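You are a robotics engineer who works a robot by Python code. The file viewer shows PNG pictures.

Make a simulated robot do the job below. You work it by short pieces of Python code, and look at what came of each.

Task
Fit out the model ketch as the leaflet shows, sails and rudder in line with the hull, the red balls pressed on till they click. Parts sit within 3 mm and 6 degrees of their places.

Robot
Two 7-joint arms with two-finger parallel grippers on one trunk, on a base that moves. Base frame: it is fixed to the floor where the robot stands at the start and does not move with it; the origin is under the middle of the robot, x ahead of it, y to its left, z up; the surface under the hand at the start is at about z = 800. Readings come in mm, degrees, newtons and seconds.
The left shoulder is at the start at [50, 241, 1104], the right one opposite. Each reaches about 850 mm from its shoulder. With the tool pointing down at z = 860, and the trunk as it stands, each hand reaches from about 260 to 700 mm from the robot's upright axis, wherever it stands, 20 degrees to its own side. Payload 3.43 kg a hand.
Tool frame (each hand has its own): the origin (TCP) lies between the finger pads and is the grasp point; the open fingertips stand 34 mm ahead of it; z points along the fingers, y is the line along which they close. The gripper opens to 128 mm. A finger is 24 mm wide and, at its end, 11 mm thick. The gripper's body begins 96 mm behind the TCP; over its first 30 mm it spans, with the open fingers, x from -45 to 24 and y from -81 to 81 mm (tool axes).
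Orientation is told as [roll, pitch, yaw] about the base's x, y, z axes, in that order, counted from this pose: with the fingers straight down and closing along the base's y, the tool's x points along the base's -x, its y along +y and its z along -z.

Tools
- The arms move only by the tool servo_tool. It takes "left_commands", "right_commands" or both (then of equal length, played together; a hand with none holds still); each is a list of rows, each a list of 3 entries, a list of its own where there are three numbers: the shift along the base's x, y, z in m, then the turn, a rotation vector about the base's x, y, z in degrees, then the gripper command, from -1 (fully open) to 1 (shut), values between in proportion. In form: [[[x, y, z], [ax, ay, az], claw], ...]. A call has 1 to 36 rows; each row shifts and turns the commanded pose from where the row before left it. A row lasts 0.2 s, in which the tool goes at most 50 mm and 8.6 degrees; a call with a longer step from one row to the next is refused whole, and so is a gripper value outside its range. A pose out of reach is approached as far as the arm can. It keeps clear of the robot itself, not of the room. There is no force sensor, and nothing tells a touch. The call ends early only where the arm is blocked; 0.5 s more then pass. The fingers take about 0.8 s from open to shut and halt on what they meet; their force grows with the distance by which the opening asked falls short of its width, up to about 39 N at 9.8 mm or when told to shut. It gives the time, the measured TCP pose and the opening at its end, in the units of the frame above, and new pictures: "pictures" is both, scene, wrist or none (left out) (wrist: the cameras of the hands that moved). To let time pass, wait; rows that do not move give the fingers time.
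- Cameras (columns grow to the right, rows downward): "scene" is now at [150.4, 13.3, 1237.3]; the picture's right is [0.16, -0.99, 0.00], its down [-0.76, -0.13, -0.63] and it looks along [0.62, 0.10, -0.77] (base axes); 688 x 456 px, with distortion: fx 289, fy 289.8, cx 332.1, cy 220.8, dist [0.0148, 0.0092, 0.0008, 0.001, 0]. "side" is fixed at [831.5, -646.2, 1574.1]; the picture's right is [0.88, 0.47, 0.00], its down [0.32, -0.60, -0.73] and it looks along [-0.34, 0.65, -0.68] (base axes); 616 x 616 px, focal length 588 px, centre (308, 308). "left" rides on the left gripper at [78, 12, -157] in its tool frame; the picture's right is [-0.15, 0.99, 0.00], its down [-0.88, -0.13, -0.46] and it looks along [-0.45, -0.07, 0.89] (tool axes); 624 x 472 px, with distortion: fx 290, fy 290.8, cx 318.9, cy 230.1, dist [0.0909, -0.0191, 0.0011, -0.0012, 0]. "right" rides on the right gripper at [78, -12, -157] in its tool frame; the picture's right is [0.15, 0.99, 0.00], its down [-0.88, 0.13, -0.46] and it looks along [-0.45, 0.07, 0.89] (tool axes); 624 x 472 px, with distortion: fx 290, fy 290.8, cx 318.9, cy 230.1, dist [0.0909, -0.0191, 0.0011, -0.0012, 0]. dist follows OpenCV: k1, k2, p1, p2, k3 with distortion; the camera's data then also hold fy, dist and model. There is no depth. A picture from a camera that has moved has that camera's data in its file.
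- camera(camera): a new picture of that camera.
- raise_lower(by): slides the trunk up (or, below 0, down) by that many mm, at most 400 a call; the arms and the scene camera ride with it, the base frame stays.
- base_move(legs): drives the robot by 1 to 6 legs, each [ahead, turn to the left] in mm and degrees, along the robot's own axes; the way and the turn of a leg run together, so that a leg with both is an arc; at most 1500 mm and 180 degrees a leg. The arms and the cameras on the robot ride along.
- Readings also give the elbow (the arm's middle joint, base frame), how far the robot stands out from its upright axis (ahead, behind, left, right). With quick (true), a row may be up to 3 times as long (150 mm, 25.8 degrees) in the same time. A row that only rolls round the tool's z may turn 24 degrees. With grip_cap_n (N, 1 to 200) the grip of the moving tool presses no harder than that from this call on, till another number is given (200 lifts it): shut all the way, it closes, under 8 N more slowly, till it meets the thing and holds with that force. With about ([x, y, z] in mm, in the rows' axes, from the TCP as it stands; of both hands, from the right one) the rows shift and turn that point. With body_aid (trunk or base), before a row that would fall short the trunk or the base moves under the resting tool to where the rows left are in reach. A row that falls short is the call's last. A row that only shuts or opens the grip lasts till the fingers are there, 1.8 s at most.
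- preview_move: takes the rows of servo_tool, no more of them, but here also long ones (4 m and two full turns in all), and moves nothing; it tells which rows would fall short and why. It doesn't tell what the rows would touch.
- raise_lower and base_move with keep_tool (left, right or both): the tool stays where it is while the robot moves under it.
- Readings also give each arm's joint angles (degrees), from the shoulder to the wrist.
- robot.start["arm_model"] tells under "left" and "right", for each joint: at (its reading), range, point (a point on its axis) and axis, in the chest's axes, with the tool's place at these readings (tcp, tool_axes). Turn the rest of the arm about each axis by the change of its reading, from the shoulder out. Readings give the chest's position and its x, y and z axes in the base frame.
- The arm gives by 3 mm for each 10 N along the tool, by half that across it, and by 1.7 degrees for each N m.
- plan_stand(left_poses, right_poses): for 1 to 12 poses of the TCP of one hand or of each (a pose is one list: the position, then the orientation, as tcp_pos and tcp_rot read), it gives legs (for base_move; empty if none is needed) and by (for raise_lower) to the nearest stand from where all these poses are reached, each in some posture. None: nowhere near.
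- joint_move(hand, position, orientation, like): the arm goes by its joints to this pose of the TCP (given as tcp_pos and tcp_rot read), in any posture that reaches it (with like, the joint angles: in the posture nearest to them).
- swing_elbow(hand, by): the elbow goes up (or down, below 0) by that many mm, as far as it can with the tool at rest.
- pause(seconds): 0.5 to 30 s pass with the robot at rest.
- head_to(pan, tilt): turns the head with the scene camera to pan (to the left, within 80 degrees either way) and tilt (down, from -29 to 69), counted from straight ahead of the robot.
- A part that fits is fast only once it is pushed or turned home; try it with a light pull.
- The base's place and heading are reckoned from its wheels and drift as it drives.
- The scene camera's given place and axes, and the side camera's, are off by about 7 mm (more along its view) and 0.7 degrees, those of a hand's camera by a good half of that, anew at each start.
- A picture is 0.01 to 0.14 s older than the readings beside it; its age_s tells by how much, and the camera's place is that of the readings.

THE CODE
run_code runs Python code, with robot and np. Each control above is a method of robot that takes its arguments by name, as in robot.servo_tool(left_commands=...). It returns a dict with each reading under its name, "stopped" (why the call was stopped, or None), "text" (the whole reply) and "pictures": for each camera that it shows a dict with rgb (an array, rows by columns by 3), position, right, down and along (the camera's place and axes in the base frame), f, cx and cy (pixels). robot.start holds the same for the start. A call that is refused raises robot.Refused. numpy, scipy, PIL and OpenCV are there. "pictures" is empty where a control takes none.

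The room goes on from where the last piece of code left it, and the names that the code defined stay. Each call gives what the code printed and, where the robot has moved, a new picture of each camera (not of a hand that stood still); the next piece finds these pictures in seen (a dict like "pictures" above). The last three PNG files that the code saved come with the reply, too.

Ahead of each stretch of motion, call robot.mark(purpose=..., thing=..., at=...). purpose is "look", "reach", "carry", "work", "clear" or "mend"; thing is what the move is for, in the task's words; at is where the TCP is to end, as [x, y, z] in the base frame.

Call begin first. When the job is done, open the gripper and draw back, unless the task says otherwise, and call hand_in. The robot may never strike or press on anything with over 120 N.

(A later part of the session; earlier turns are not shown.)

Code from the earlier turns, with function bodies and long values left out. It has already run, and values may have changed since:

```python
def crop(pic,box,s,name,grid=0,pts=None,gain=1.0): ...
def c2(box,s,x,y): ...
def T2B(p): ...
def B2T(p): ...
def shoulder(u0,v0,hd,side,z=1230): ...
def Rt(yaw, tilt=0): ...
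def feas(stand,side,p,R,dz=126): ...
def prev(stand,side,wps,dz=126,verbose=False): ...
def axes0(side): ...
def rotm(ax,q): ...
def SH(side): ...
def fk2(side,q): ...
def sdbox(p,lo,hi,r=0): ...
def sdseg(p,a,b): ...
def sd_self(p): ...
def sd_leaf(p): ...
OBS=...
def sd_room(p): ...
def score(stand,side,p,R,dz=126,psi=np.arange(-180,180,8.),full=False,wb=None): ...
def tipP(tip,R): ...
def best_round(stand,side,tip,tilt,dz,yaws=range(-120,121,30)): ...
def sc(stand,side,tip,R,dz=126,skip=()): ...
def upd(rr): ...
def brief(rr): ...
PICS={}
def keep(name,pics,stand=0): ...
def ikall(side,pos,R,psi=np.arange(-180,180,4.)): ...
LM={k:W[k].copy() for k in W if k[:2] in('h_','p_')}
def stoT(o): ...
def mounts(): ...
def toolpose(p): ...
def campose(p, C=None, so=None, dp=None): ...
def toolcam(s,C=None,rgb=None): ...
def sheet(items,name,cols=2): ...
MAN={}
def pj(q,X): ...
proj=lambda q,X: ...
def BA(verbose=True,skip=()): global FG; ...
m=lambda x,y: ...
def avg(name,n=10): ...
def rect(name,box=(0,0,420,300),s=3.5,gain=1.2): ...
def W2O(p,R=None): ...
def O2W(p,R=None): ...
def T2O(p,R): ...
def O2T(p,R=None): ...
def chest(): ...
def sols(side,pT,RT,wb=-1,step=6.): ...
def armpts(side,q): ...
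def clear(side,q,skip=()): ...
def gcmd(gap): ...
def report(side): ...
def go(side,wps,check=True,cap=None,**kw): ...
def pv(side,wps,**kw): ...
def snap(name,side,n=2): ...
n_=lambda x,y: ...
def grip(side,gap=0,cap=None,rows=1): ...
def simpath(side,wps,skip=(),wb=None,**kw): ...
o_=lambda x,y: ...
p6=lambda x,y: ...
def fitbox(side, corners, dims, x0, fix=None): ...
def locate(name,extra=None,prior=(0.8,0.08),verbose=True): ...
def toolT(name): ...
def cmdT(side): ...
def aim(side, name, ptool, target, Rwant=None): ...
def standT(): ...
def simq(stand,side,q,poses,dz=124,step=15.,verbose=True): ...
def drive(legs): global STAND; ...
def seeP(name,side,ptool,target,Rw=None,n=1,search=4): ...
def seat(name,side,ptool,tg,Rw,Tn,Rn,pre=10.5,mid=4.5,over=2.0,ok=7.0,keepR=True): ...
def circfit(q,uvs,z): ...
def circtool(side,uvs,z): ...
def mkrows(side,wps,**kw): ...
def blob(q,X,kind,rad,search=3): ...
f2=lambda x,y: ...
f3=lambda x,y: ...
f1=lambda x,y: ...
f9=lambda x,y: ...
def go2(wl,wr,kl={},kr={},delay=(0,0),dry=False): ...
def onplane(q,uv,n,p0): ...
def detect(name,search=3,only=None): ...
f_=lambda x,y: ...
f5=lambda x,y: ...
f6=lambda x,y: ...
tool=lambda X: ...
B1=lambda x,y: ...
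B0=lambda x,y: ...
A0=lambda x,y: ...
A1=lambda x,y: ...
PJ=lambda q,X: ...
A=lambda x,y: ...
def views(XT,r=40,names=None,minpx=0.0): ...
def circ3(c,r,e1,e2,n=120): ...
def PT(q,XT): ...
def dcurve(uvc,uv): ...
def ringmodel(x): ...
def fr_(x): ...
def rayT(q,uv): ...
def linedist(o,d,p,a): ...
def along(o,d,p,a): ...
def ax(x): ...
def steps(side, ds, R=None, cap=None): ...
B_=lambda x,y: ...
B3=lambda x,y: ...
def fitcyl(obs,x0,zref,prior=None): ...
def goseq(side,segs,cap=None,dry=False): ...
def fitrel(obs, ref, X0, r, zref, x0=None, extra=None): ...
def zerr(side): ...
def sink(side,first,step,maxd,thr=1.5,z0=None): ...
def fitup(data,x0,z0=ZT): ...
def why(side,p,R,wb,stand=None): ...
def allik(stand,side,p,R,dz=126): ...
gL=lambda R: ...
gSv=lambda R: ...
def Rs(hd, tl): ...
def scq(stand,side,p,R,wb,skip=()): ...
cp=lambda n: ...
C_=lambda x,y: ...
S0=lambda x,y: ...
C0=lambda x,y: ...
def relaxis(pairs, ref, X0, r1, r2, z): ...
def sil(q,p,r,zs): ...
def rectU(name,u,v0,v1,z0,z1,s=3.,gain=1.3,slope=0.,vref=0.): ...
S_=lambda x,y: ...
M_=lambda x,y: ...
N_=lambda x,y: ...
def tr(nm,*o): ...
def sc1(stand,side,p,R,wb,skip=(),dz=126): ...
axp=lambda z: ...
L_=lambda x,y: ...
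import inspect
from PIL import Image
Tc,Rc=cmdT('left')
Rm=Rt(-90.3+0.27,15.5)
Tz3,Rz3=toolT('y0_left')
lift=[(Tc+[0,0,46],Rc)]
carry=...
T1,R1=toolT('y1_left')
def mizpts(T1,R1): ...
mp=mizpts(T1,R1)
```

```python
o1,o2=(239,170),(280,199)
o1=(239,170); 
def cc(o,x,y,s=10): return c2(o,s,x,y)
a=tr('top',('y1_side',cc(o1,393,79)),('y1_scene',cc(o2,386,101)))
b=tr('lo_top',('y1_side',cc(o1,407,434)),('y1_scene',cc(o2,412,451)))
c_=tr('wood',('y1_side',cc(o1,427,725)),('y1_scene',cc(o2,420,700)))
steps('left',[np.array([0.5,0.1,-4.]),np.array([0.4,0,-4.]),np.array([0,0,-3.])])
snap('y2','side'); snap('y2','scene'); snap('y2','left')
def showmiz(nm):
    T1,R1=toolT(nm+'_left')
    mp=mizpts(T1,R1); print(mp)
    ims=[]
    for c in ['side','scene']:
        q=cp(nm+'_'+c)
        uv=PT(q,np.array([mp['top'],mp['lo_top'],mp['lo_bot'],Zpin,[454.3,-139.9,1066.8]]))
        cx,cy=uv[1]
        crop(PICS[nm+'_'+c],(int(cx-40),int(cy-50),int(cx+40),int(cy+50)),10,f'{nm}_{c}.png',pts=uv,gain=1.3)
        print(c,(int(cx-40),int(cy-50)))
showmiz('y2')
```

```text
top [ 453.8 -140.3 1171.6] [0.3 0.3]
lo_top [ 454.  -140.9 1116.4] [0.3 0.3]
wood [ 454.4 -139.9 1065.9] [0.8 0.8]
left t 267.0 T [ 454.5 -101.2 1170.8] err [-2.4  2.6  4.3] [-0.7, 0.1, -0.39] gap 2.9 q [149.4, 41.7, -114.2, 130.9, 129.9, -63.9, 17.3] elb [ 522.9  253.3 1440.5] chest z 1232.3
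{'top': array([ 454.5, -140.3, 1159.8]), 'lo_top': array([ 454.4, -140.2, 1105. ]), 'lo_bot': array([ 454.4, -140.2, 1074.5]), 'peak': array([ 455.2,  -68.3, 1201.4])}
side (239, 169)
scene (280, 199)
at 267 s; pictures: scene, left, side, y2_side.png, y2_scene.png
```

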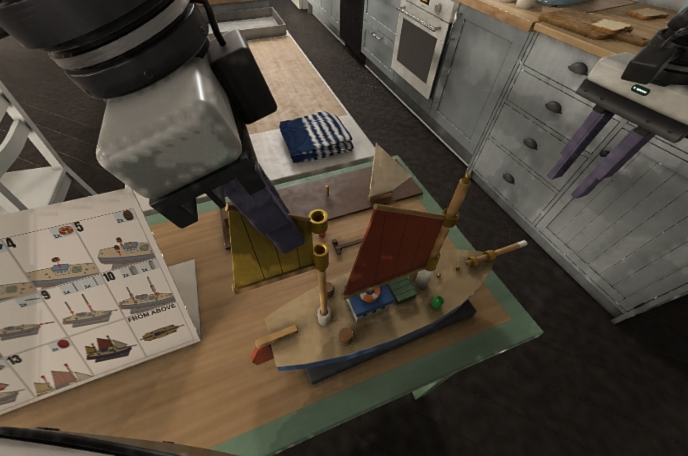

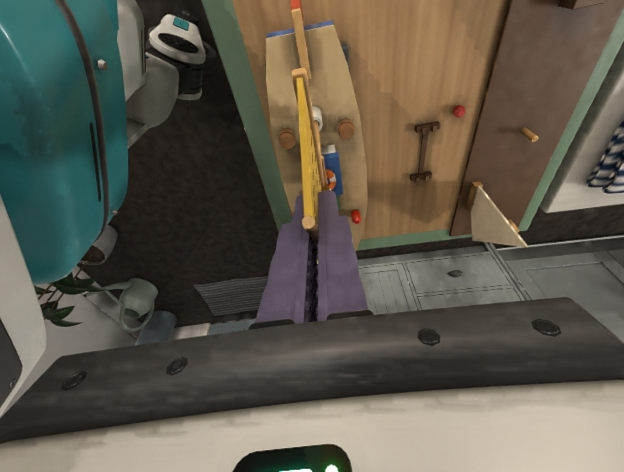

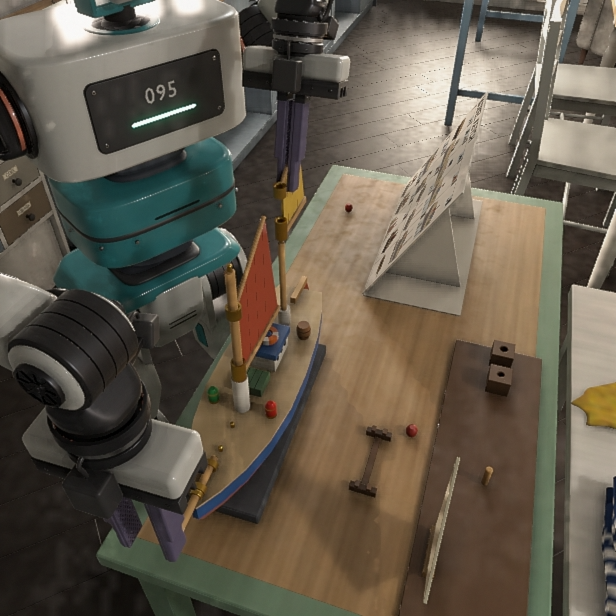

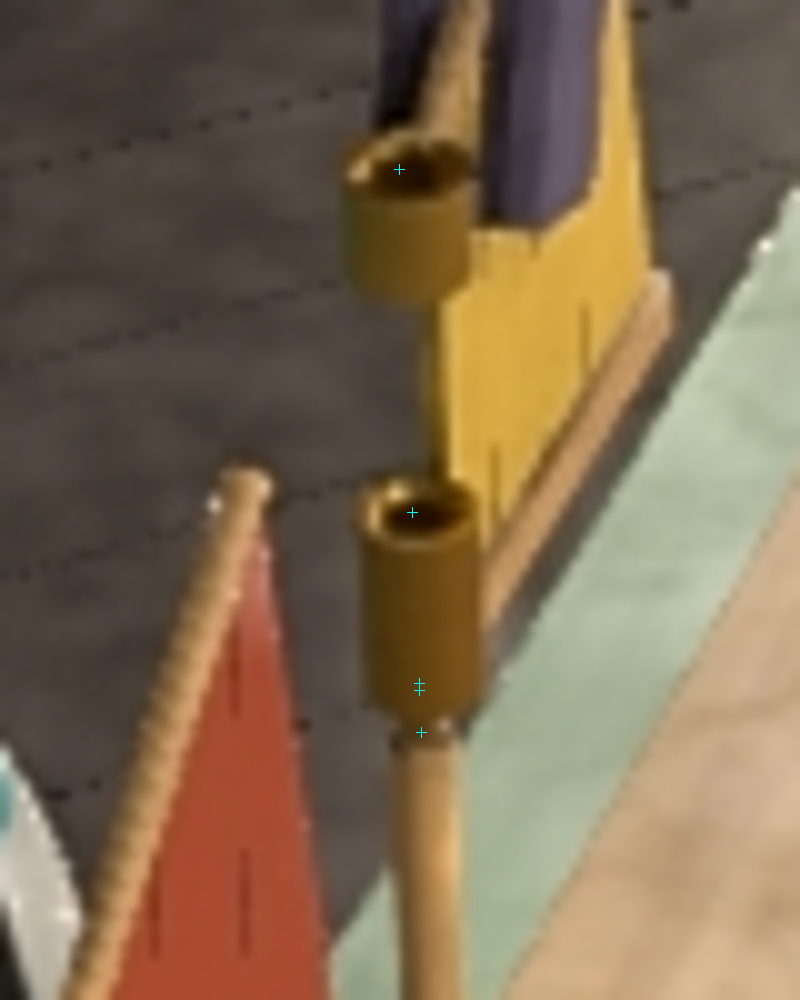

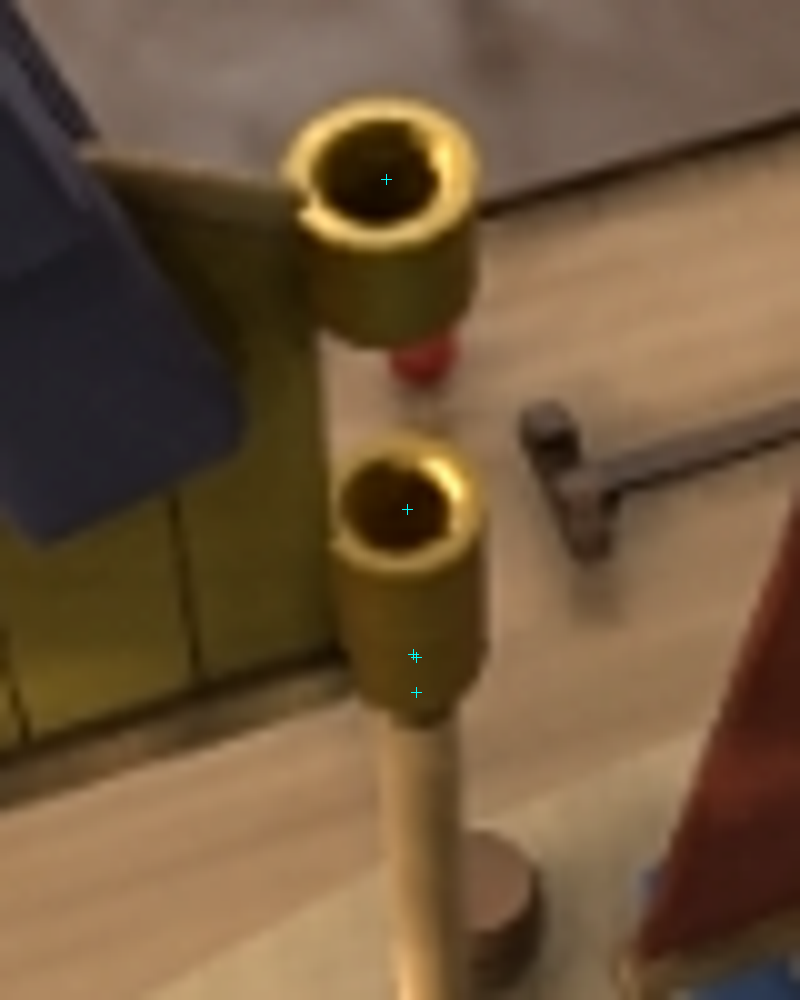

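```python
z0=zerr('left'); print(z0)
steps('left',[np.array([0,0,-4.])]*4)
print(zerr('left'))
if zerr('left')-z0<1.3:
    steps('left',[np.array([0,0,-8.]),np.array([0,0,-12.]),np.array([0,0,-12.]),np.array([0,0,-10.]),np.array([0,0,-6.])])
snap('y3','side'); snap('y3','scene'); snap('y3','left')
showmiz('y3')
```

```text
4.2999999999999545
left t 268.3 T [ 454.4 -101.5 1153.1] err [-2.5  2.3  2.6] [-0.7, 0.1, -0.29] gap 2.9 q [148.0, 41.6, -115.3, 132.7, 127.2, -61.7, 18.8] elb [ 531.1  250.9 1434.5] chest z 1232.3
2.599999999999909
left t 269.5 T [ 455.4 -100.7 1106.1] err [-1.5  3.1  3.6] [-0.7, 0.1, -0.29] gap 2.9 q [144.6, 39.9, -120.9, 137.4, 118.2, -53.9, 23.3] elb [ 539.3  233.9 1429.2] chest z 1232.3
{'top': array([ 455. , -139.3, 1094.8]), 'lo_top': array([ 454.9, -139.3, 1040. ]), 'lo_bot': array([ 454.8, -139.4, 1009.5]), 'peak': array([ 455.7,  -67.3, 1136.4])}
side (241, 206)
scene (281, 228)
at 270 s; pictures: scene, left, side, y3_side.png, y3_scene.png
```

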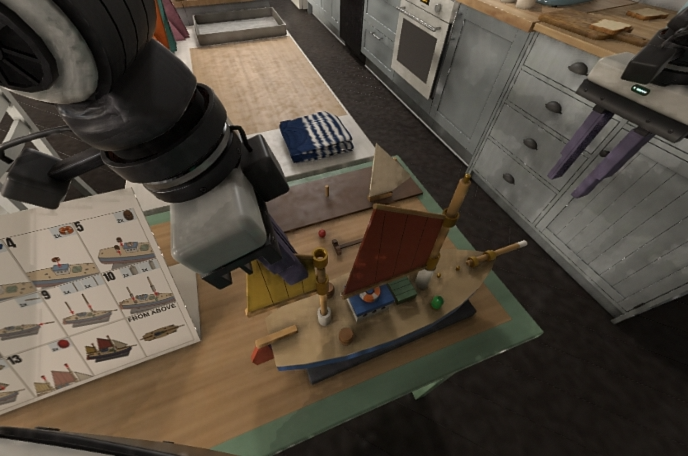

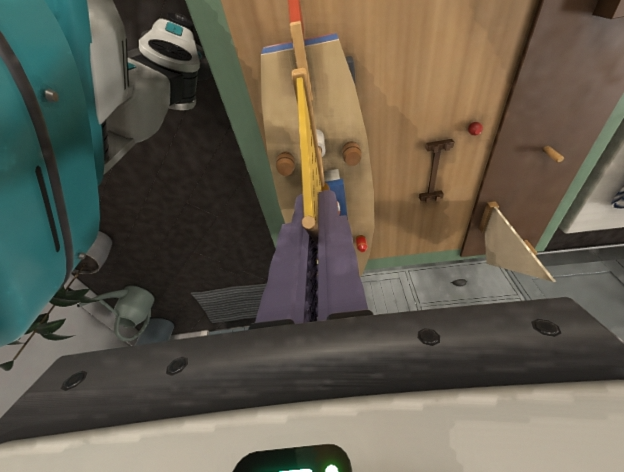

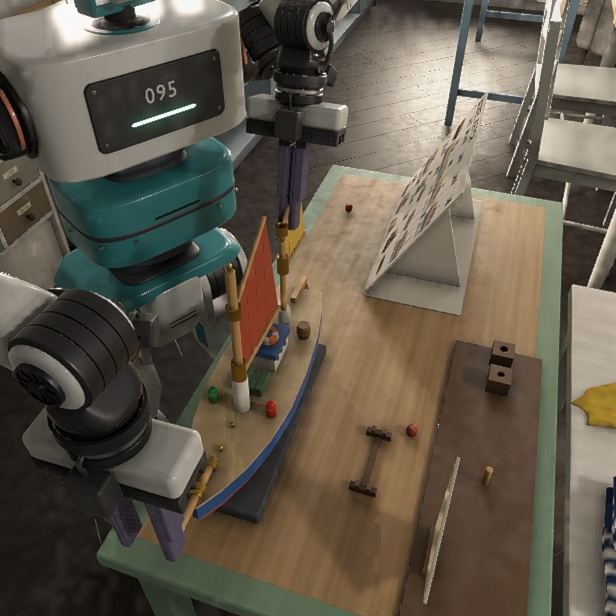

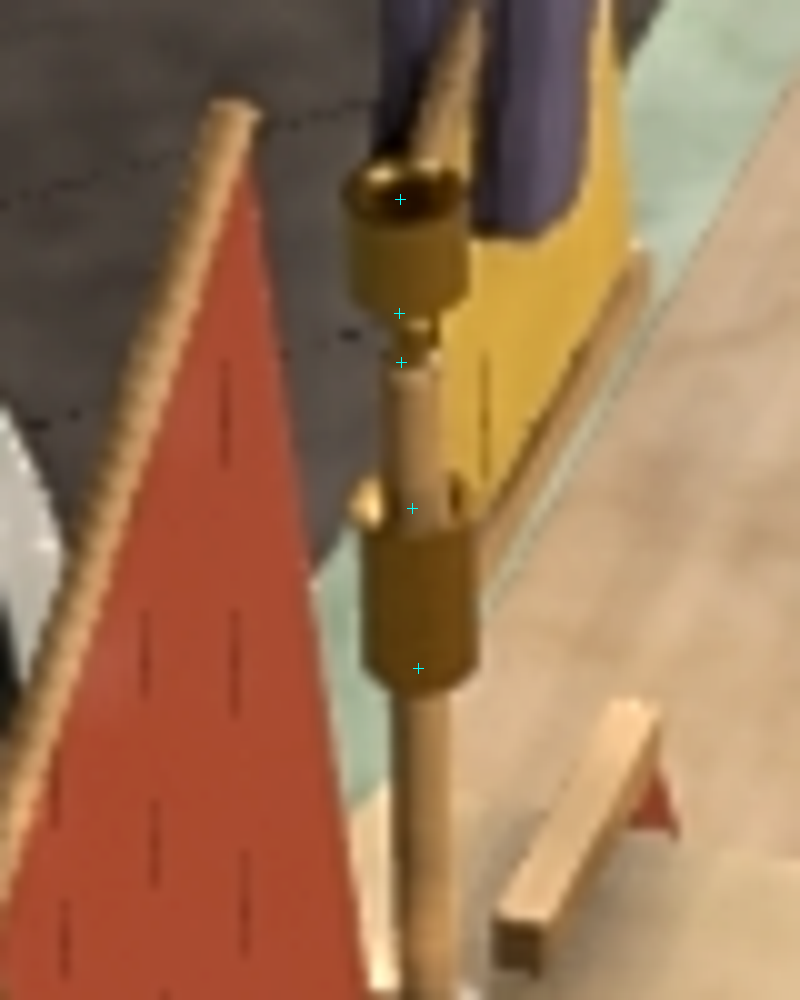

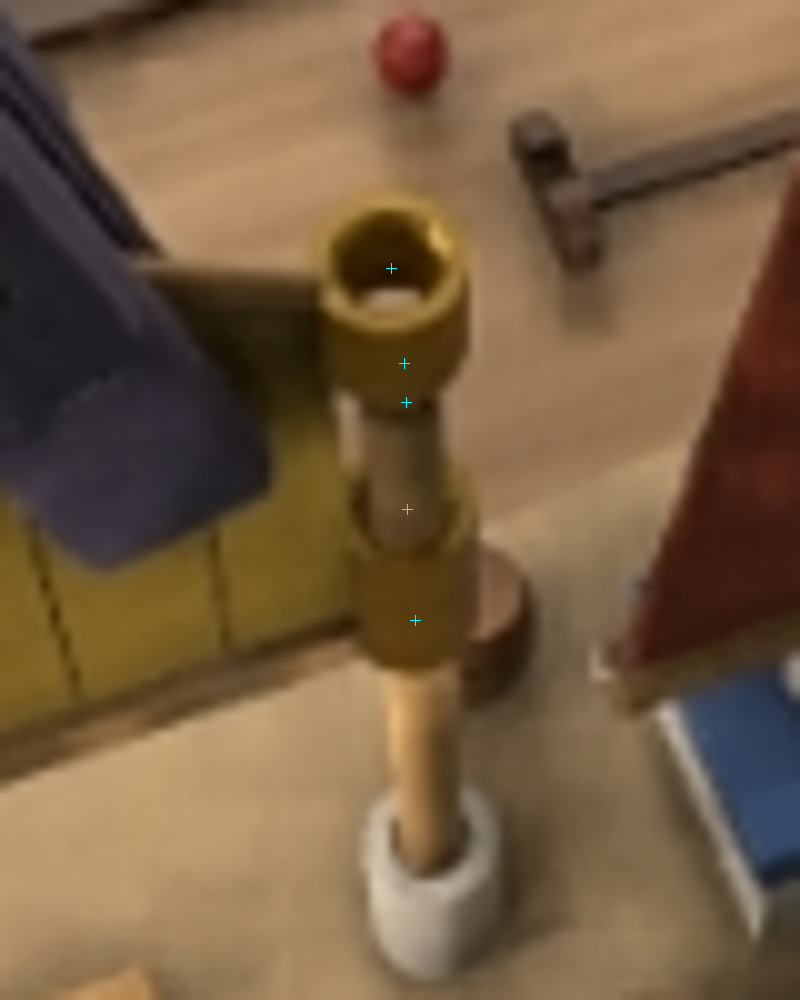

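```python
robot.mark(purpose='carry',thing='yellow mizzen sail',at=W2O(T2B(np.array([454.5,-101.3,1032]))).tolist())
z0=zerr('left'); print(z0)
steps('left',[np.array([-0.3,-0.3,-4.]),np.array([-0.2,-0.2,-4.]),np.array([0,0,-4.]),np.array([0,0,-5.]),np.array([0,0,-5.])])
print(zerr('left'))
if zerr('left')-z0<1.3:
    steps('left',[np.array([-0.2,-0.1,-8.]),np.array([-0.2,-0.1,-12.]),np.array([-0.2,-0.1,-12.]),np.array([0,0,-9.]),np.array([0,0,-5.])])
snap('y4','side'); snap('y4','scene'); snap('y4','left')
showmiz('y4')
```

```text
3.599999999999909
left t 270.8 T [ 454.5 -100.4 1084.9] err [-1.9  3.9  4.4] [-0.7, 0.1, -0.29] gap 2.9 q [142.5, 38.8, -123.1, 138.9, 113.3, -50.9, 26.1] elb [ 543.5  228.4 1425. ] chest z 1232.3
4.400000000000091
left t 272.3 T [ 452.3 -102.1 1037.9] err [-3.5  2.5  3.4] [-0.7, 0.1, -0.29] gap 2.9 q [135.7, 36.0, -126.9, 141.1, 99.7, -45.9, 34.8] elb [ 560.2  204.7 1409.7] chest z 1232.3
{'top': array([ 452.8, -140.5, 1027.8]), 'lo_top': array([ 452.7, -140.5,  973. ]), 'lo_bot': array([ 452.6, -140.5,  942.5]), 'peak': array([ 453.5,  -68.5, 1069.4])}
side (241, 240)
scene (284, 252)
at 272 s; pictures: scene, left, side, y4_side.png, y4_scene.png
```

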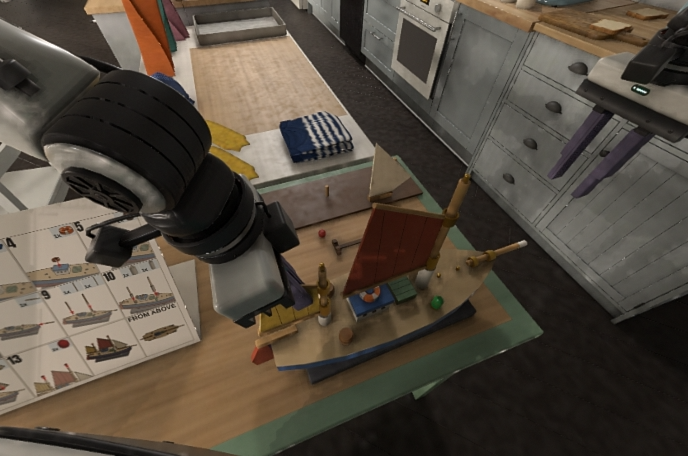

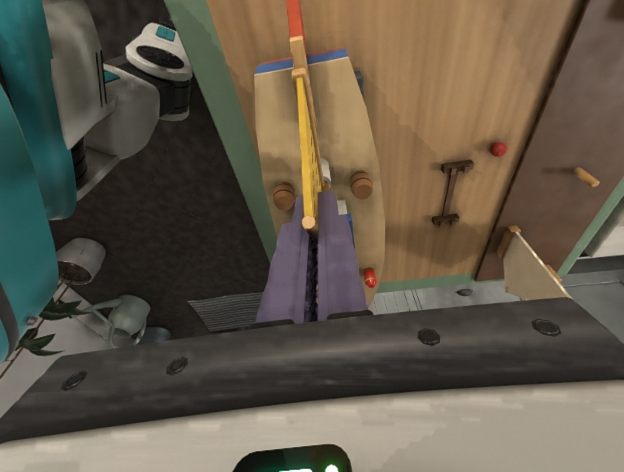

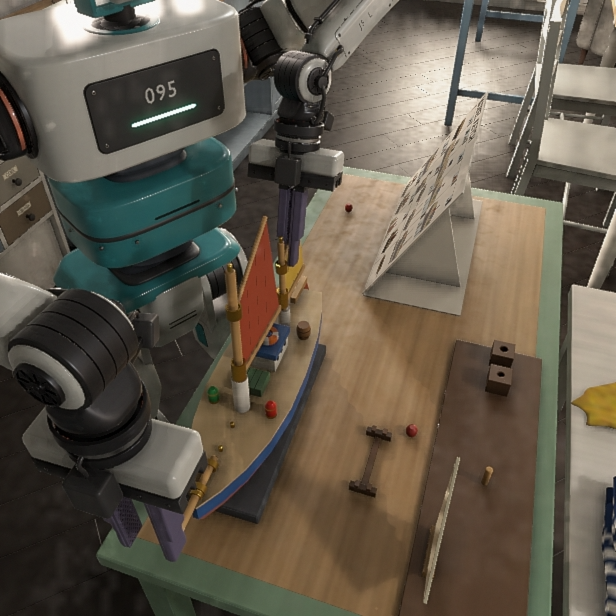

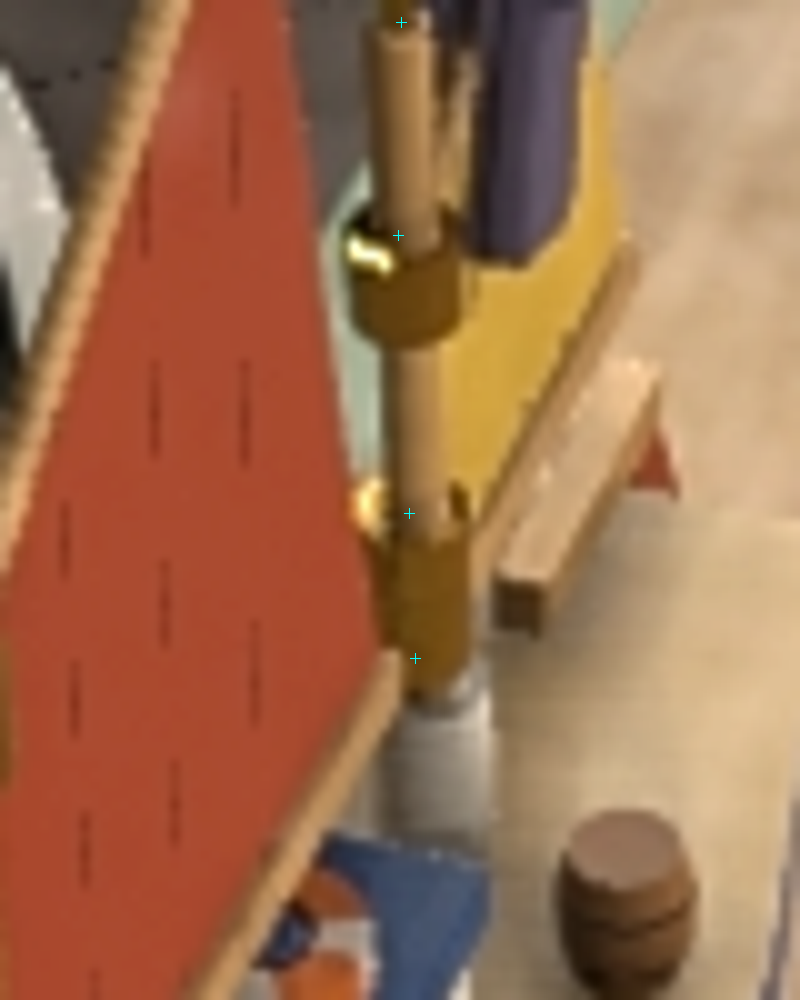

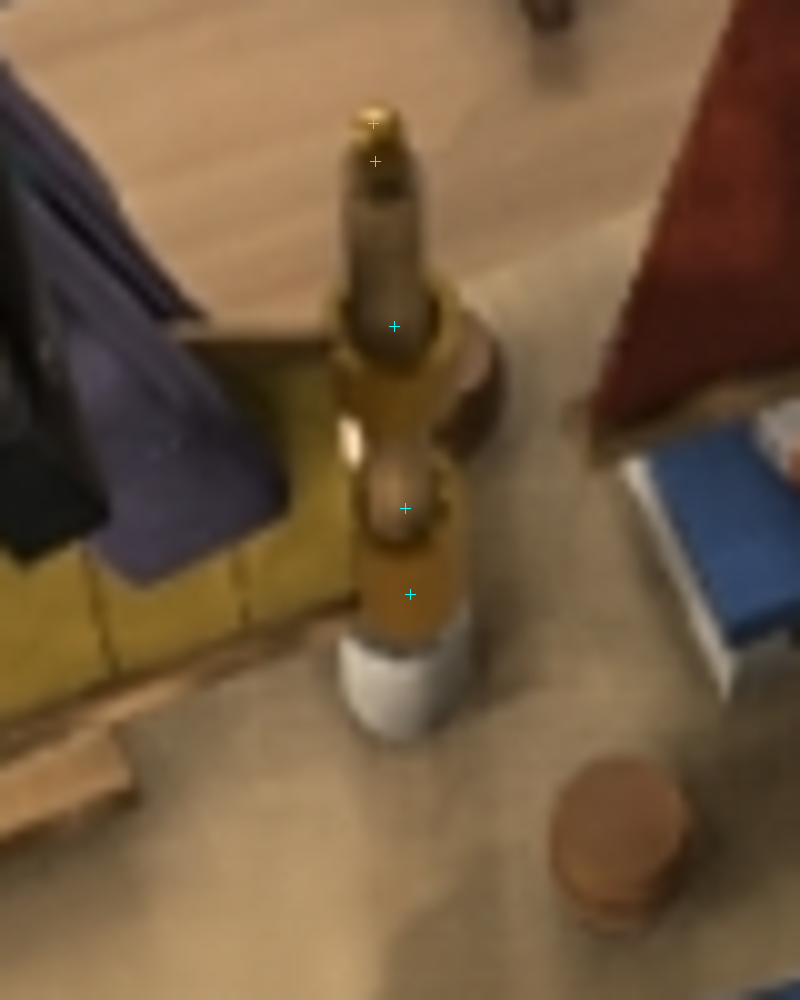

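```python
z0=zerr('left'); print(z0)
steps('left',[np.array([0.6,0.2,-3.]),np.array([0.5,0.1,-3.]),np.array([0,0,-2.5])])
print(zerr('left'))
snap('y5','side'); snap('y5','scene'); snap('y5','left')
showmiz('y5')
ims=[]
for nm in ['y0','y1','y2','y3','y4','y5']:
    crop(PICS[nm+'_side'],(220,205,300,285),5,f't_{nm}.png',gain=1.2)
    ims.append(Image.open(f't_{nm}.png').copy())
sheet(ims,'peaks.png',3)
```

```text
3.400000000000091
left t 273.2 T [ 453.6 -100.4 1032.2] err [-3.3  3.9  6.2] [-0.8, 0.2, -0.42] gap 2.9 q [134.6, 35.9, -127.8, 141.2, 97.7, -45.3, 35.3] elb [ 567.8  202.7 1405.2] chest z 1231.6
6.2000000000000455
{'top': array([ 454.1, -139.3, 1021.3]), 'lo_top': array([ 453.9, -139.3,  966.5]), 'lo_bot': array([ 453.7, -139.4,  936. ]), 'peak': array([ 455. ,  -67.2, 1062.8])}
side (242, 243)
scene (283, 253)
at 273 s; pictures: scene, left, side, t_y4.png, t_y5.png, peaks.png
```

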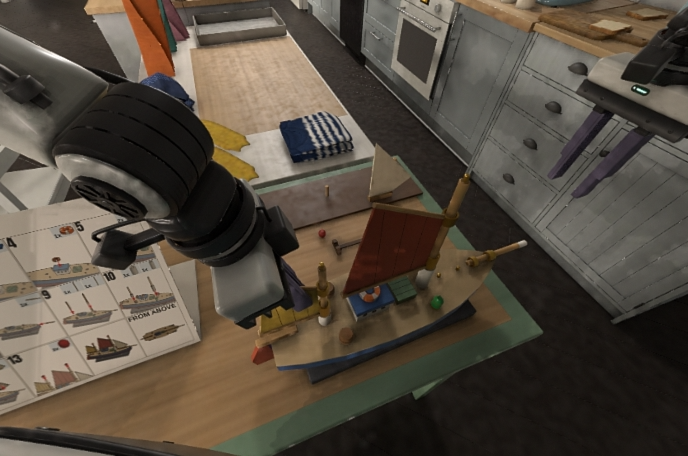

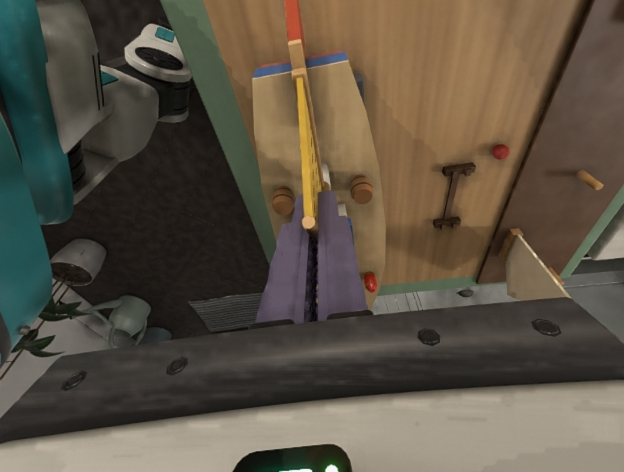

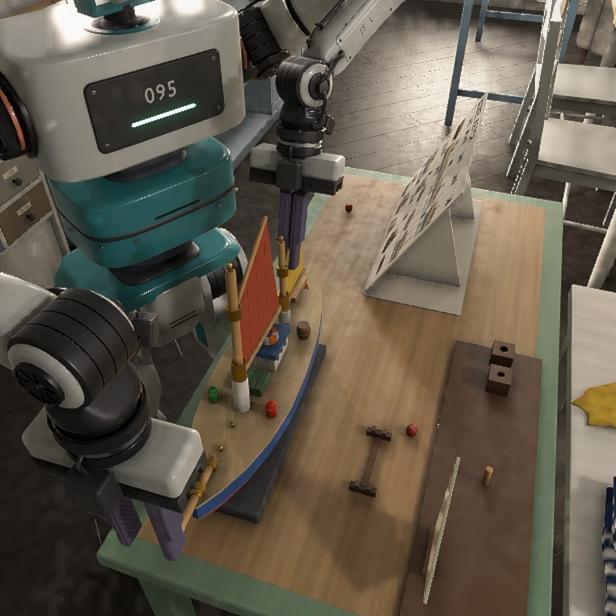

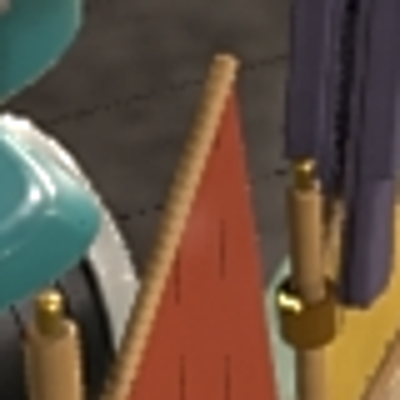

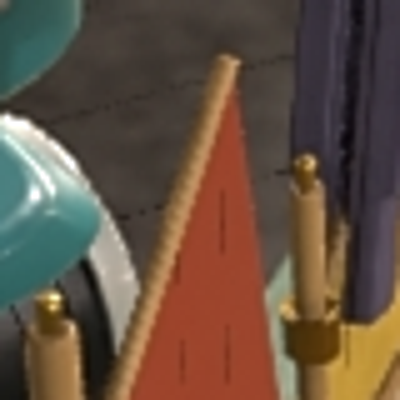

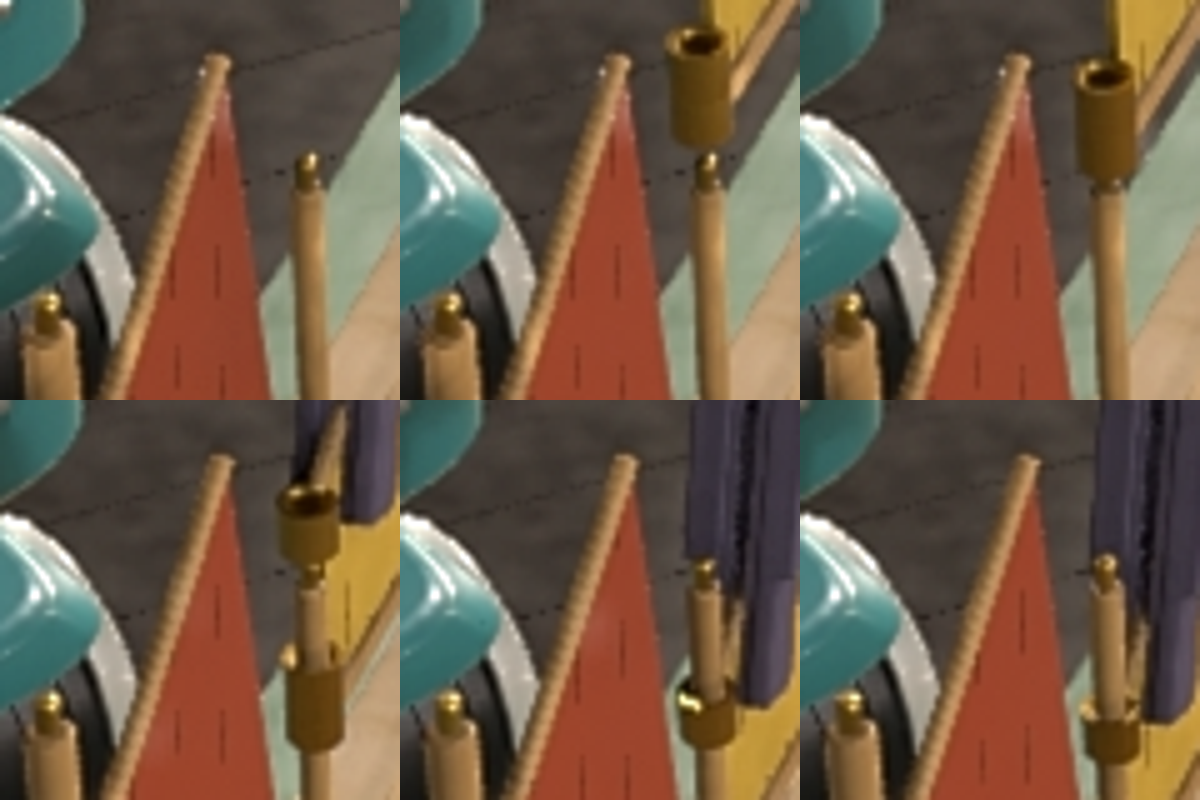

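```python
Tc,Rc=cmdT('left')
up=[(Tc+[0,6,40],Rc),(Tc+[0,30,110],Rc)]
simpath('left',up,skip=('miz','mastZ'))
robot.mark(purpose='clear',thing='yellow mizzen sail',at=W2O(T2B(Tc+[0,30,110])).tolist())
grip('left',24)
goseq('left',[(up[:1],dict(v=20)),(up[1:],dict(v=35))])
snap('y6','side'); snap('y6','scene'); snap('y6','left')
crop(PICS['y6_side'],(180,200,340,440),4,'y6_side.png',gain=1.2)
crop(PICS['y6_scene'],(230,150,540,390),4,'y6_scene.png',gain=1.4)
crop(PICS['y6_left'],(220,20,420,320),4,'y6_left.png',gain=1.2)
```

```text
[ 456.9 -101.9 1042. ] [ 135.6   36.3 -126.2  139.9  101.7  -47.5   32.9] mainP 52
[ 456.9  -85.1 1104.4] [ 141.4   44.5 -117.5  138.9  116.   -58.9   24.3] mainP 95
[ 456.9  -75.1 1133.5] [ 145.5   47.3 -115.3  137.6  122.5  -63.4   20.6] mainP 122
[ 456.9  -74.3 1136. ] [ 146.    47.5 -115.3  137.5  123.1  -63.7   20.2] mainP 125
left t 274.0 T [ 453.9 -101.1 1029.3] err [-3.   3.2  3.3] [-0.8, 0.2, -0.42] gap 24.1 q [134.4, 35.8, -128.0, 141.3, 97.1, -45.0, 35.7] elb [ 568.   201.9 1404.9] chest z 1231.4
left t 276.1 T [ 455.   -71.7 1140.4] err [-1.9  2.6  4.4] [-0.8, 0.2, -0.42] gap 24.1 q [147.2, 48.7, -115.6, 138.2, 123.9, -63.5, 19.4] elb [ 534.4  282.2 1411.2] chest z 1231.5
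at 276 s; pictures: scene, left, side, y6_side.png, y6_scene.png, y6_left.png
```

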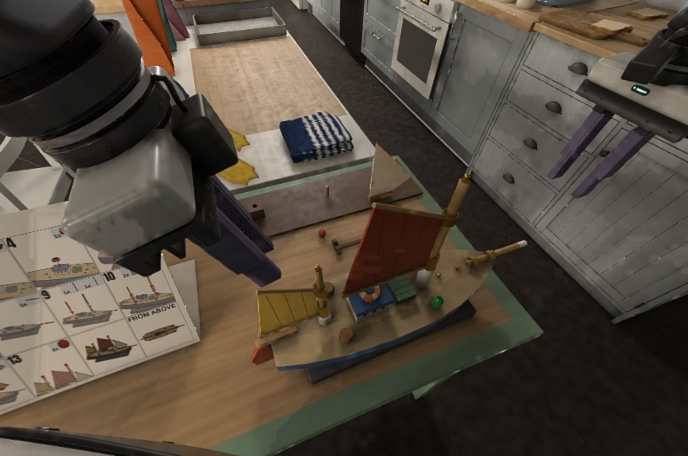

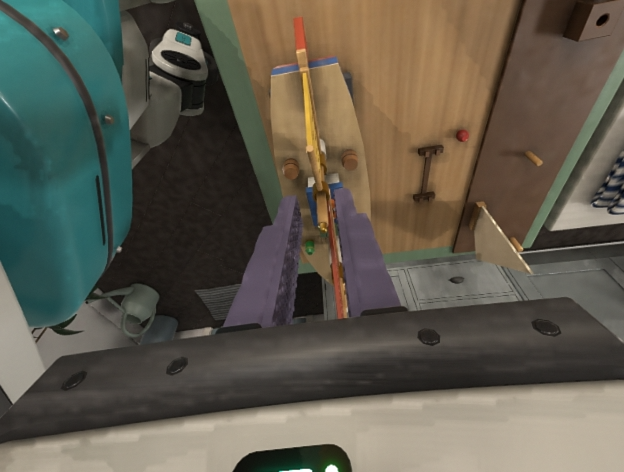

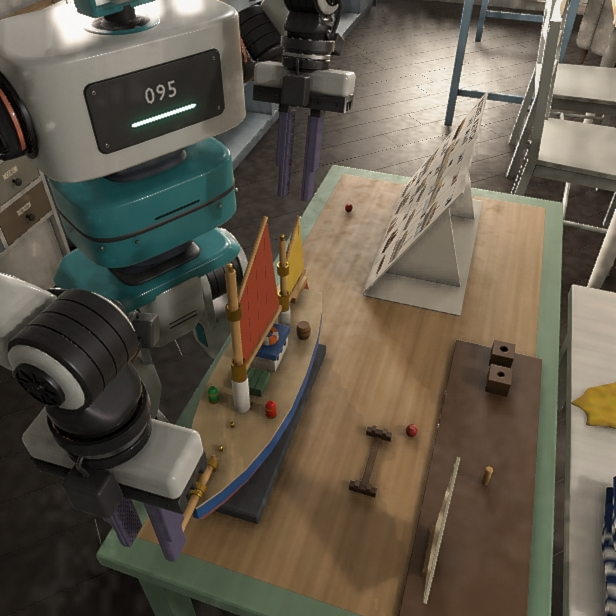

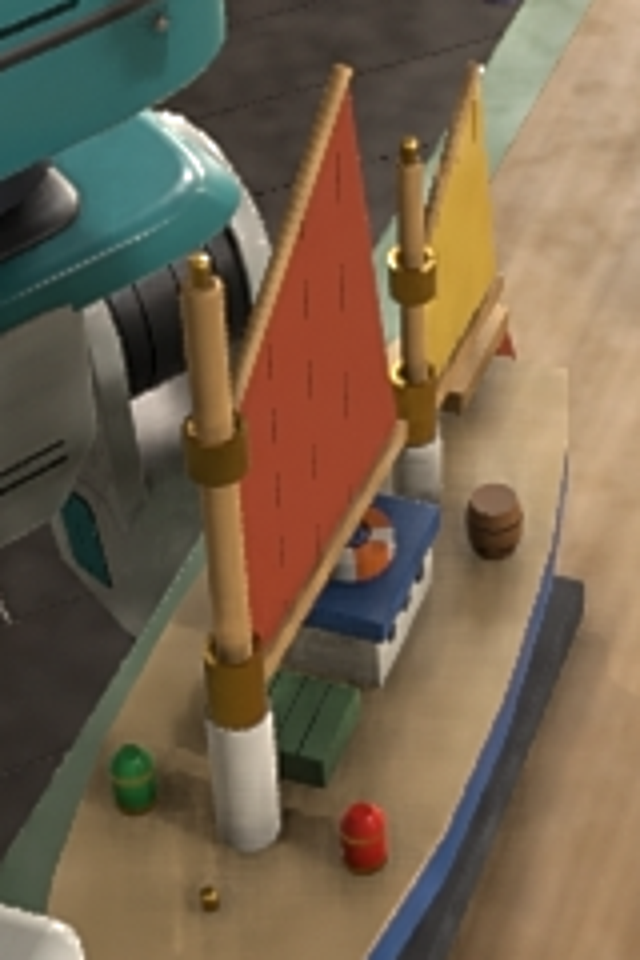

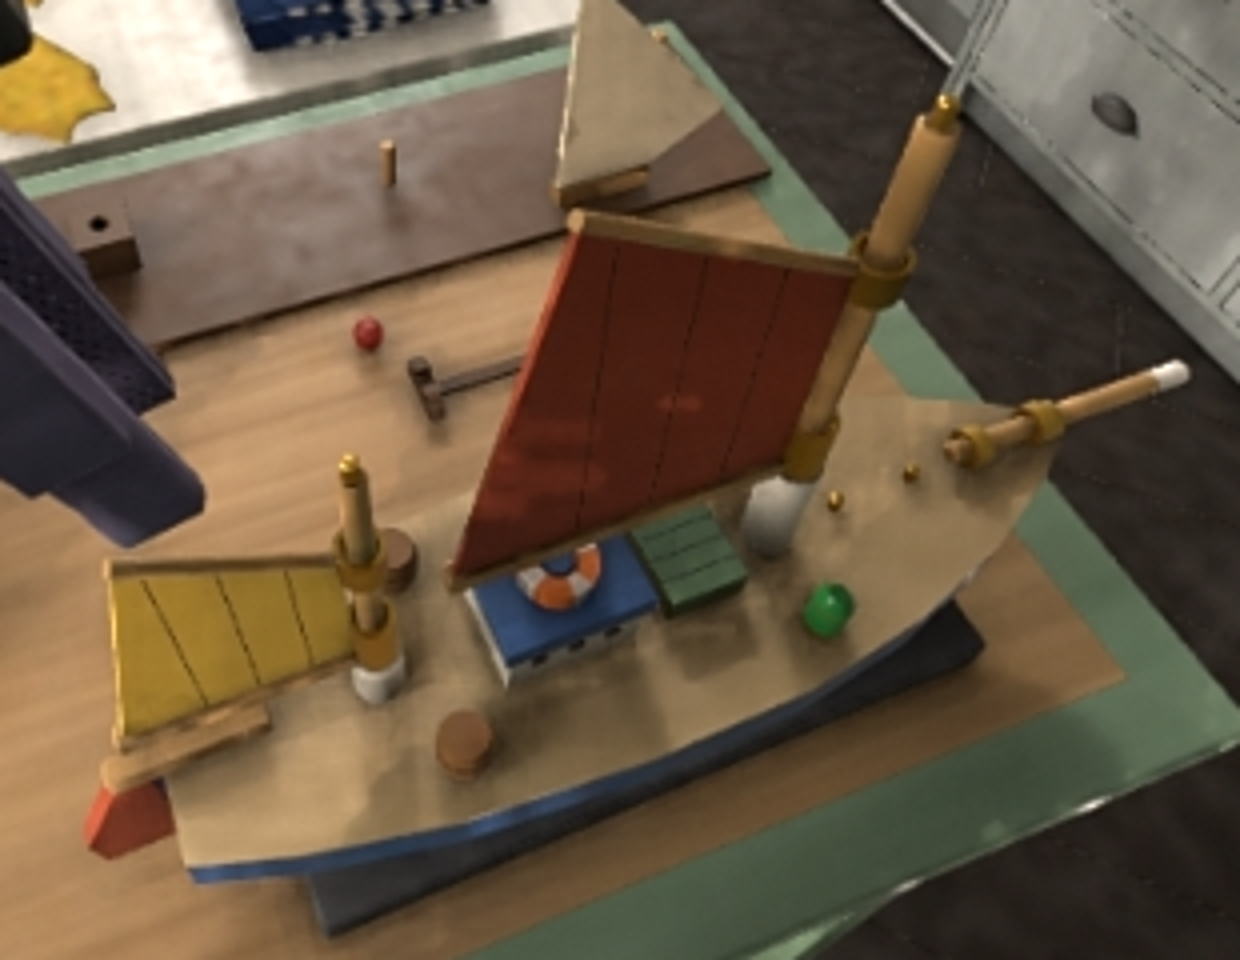

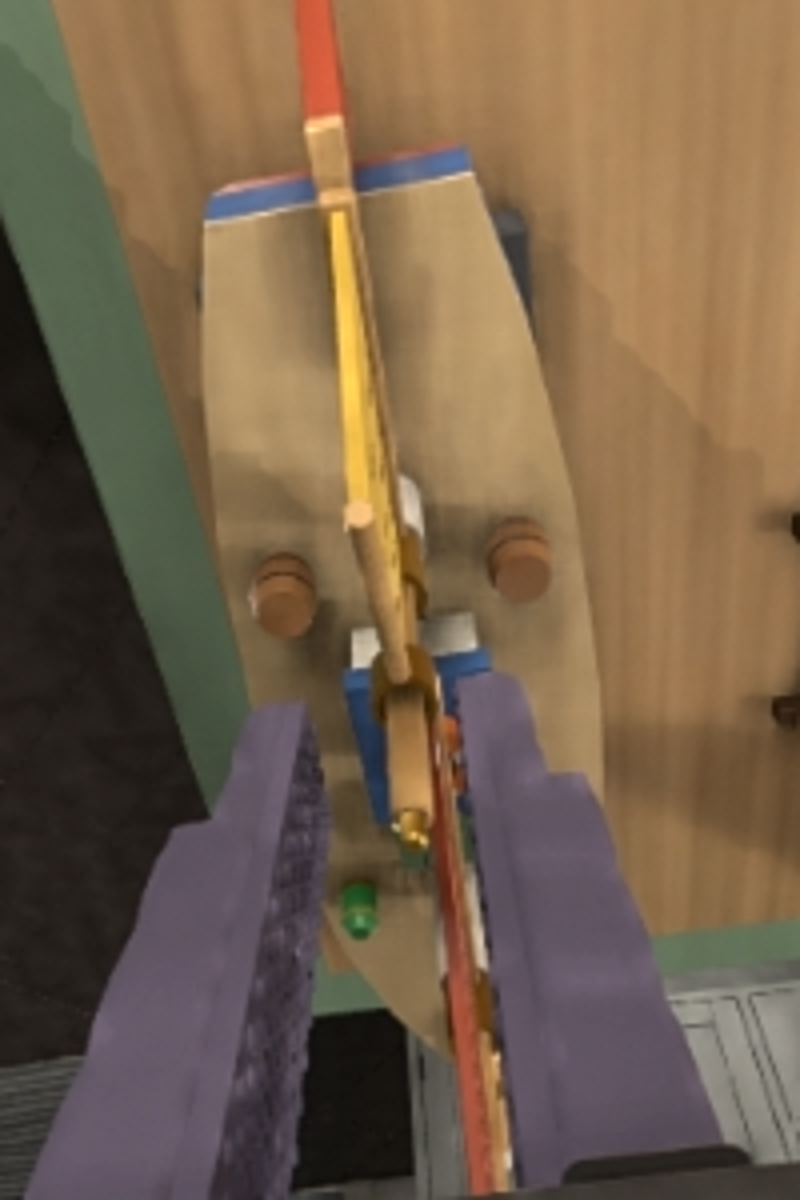

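```python
os_,oc_,ol_=(180,200),(230,150),(220,20)
S=lambda x,y:('y6_side',c2(os_,4,x,y)); C=lambda x,y:('y6_scene',c2(oc_,4,x,y)); L=lambda x,y:('y6_left',c2(ol_,4,x,y))
tr('main peak',S(343,72),C(577,220))
tr('main boom end',S(400,428),C(455,573))
tr('miz peak',S(476,68),C(110,568),L(358,516))
tr('miz boom end',S(499,283),C(121,742),L(337,197))
tr('miz pin',S(409,147),C(350,463),L(413,838))
tr('main pin',S(201,263),C(948,103))
print(LM.keys() if hasattr(LM,'keys') else None)
print(MAN.keys() if hasattr(MAN,'keys') else MAN)
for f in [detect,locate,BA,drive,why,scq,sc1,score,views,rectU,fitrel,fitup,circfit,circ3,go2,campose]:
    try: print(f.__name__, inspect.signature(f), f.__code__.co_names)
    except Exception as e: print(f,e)
```

```text
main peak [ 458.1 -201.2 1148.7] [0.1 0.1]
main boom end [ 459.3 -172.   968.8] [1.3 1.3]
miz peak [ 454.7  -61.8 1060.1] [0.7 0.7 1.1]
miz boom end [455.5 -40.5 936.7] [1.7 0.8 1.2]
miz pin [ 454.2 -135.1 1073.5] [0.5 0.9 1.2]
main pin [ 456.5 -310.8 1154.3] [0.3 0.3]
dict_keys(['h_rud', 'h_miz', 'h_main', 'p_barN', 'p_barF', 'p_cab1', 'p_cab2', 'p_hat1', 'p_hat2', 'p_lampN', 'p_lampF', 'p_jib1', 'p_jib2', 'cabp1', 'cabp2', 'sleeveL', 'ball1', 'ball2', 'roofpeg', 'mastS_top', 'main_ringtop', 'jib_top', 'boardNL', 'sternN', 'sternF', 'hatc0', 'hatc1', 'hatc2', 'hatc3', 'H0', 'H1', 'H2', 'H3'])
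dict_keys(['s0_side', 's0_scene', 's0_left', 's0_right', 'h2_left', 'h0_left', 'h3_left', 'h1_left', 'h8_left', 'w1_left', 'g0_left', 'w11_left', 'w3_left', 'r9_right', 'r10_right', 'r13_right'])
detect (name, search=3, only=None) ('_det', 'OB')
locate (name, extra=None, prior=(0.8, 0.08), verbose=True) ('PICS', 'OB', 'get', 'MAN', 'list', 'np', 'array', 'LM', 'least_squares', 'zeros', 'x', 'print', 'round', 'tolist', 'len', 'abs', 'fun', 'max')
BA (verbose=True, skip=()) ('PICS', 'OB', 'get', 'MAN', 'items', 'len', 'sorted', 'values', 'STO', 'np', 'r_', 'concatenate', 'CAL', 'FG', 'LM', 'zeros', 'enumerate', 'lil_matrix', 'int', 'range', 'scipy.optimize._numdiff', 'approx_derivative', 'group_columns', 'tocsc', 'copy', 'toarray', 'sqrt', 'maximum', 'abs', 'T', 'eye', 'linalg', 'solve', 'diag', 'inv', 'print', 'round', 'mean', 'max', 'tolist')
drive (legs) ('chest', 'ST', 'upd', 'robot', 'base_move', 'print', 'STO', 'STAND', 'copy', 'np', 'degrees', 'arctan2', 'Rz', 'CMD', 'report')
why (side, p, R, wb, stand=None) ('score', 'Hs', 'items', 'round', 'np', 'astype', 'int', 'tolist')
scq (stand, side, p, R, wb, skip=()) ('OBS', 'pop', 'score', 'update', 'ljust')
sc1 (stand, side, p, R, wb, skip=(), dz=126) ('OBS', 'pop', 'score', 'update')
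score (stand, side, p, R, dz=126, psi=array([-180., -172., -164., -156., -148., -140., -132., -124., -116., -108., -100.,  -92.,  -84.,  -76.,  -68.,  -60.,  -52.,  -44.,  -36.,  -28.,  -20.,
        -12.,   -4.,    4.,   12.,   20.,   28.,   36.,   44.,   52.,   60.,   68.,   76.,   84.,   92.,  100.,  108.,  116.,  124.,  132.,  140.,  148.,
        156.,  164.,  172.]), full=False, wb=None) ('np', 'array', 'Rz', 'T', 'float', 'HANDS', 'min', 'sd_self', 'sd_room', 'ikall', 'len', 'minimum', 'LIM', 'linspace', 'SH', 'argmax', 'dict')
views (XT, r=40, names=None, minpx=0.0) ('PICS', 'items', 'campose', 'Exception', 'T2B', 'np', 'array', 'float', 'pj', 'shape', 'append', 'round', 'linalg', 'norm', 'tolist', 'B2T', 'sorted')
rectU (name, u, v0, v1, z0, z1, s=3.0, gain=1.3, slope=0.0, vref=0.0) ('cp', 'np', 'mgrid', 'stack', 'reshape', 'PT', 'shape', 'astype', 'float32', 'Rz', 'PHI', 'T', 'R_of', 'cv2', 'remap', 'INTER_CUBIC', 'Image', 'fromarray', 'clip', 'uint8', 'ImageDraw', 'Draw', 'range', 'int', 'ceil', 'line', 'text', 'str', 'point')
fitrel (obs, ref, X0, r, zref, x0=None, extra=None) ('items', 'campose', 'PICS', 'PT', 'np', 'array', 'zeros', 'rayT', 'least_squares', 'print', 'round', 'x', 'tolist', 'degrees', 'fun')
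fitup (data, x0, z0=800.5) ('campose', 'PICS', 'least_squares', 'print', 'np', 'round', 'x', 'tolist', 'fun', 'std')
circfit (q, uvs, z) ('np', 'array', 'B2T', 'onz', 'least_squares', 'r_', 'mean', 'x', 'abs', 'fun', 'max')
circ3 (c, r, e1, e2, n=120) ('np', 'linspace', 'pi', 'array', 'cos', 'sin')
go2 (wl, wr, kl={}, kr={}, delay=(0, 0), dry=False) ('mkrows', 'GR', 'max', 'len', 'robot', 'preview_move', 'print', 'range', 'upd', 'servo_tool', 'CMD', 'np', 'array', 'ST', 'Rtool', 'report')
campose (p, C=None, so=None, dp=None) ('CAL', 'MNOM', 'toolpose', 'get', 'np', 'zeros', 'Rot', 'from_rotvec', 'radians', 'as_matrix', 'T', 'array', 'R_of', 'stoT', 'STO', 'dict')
at 276 s; pictures: none, as the robot has not moved
```

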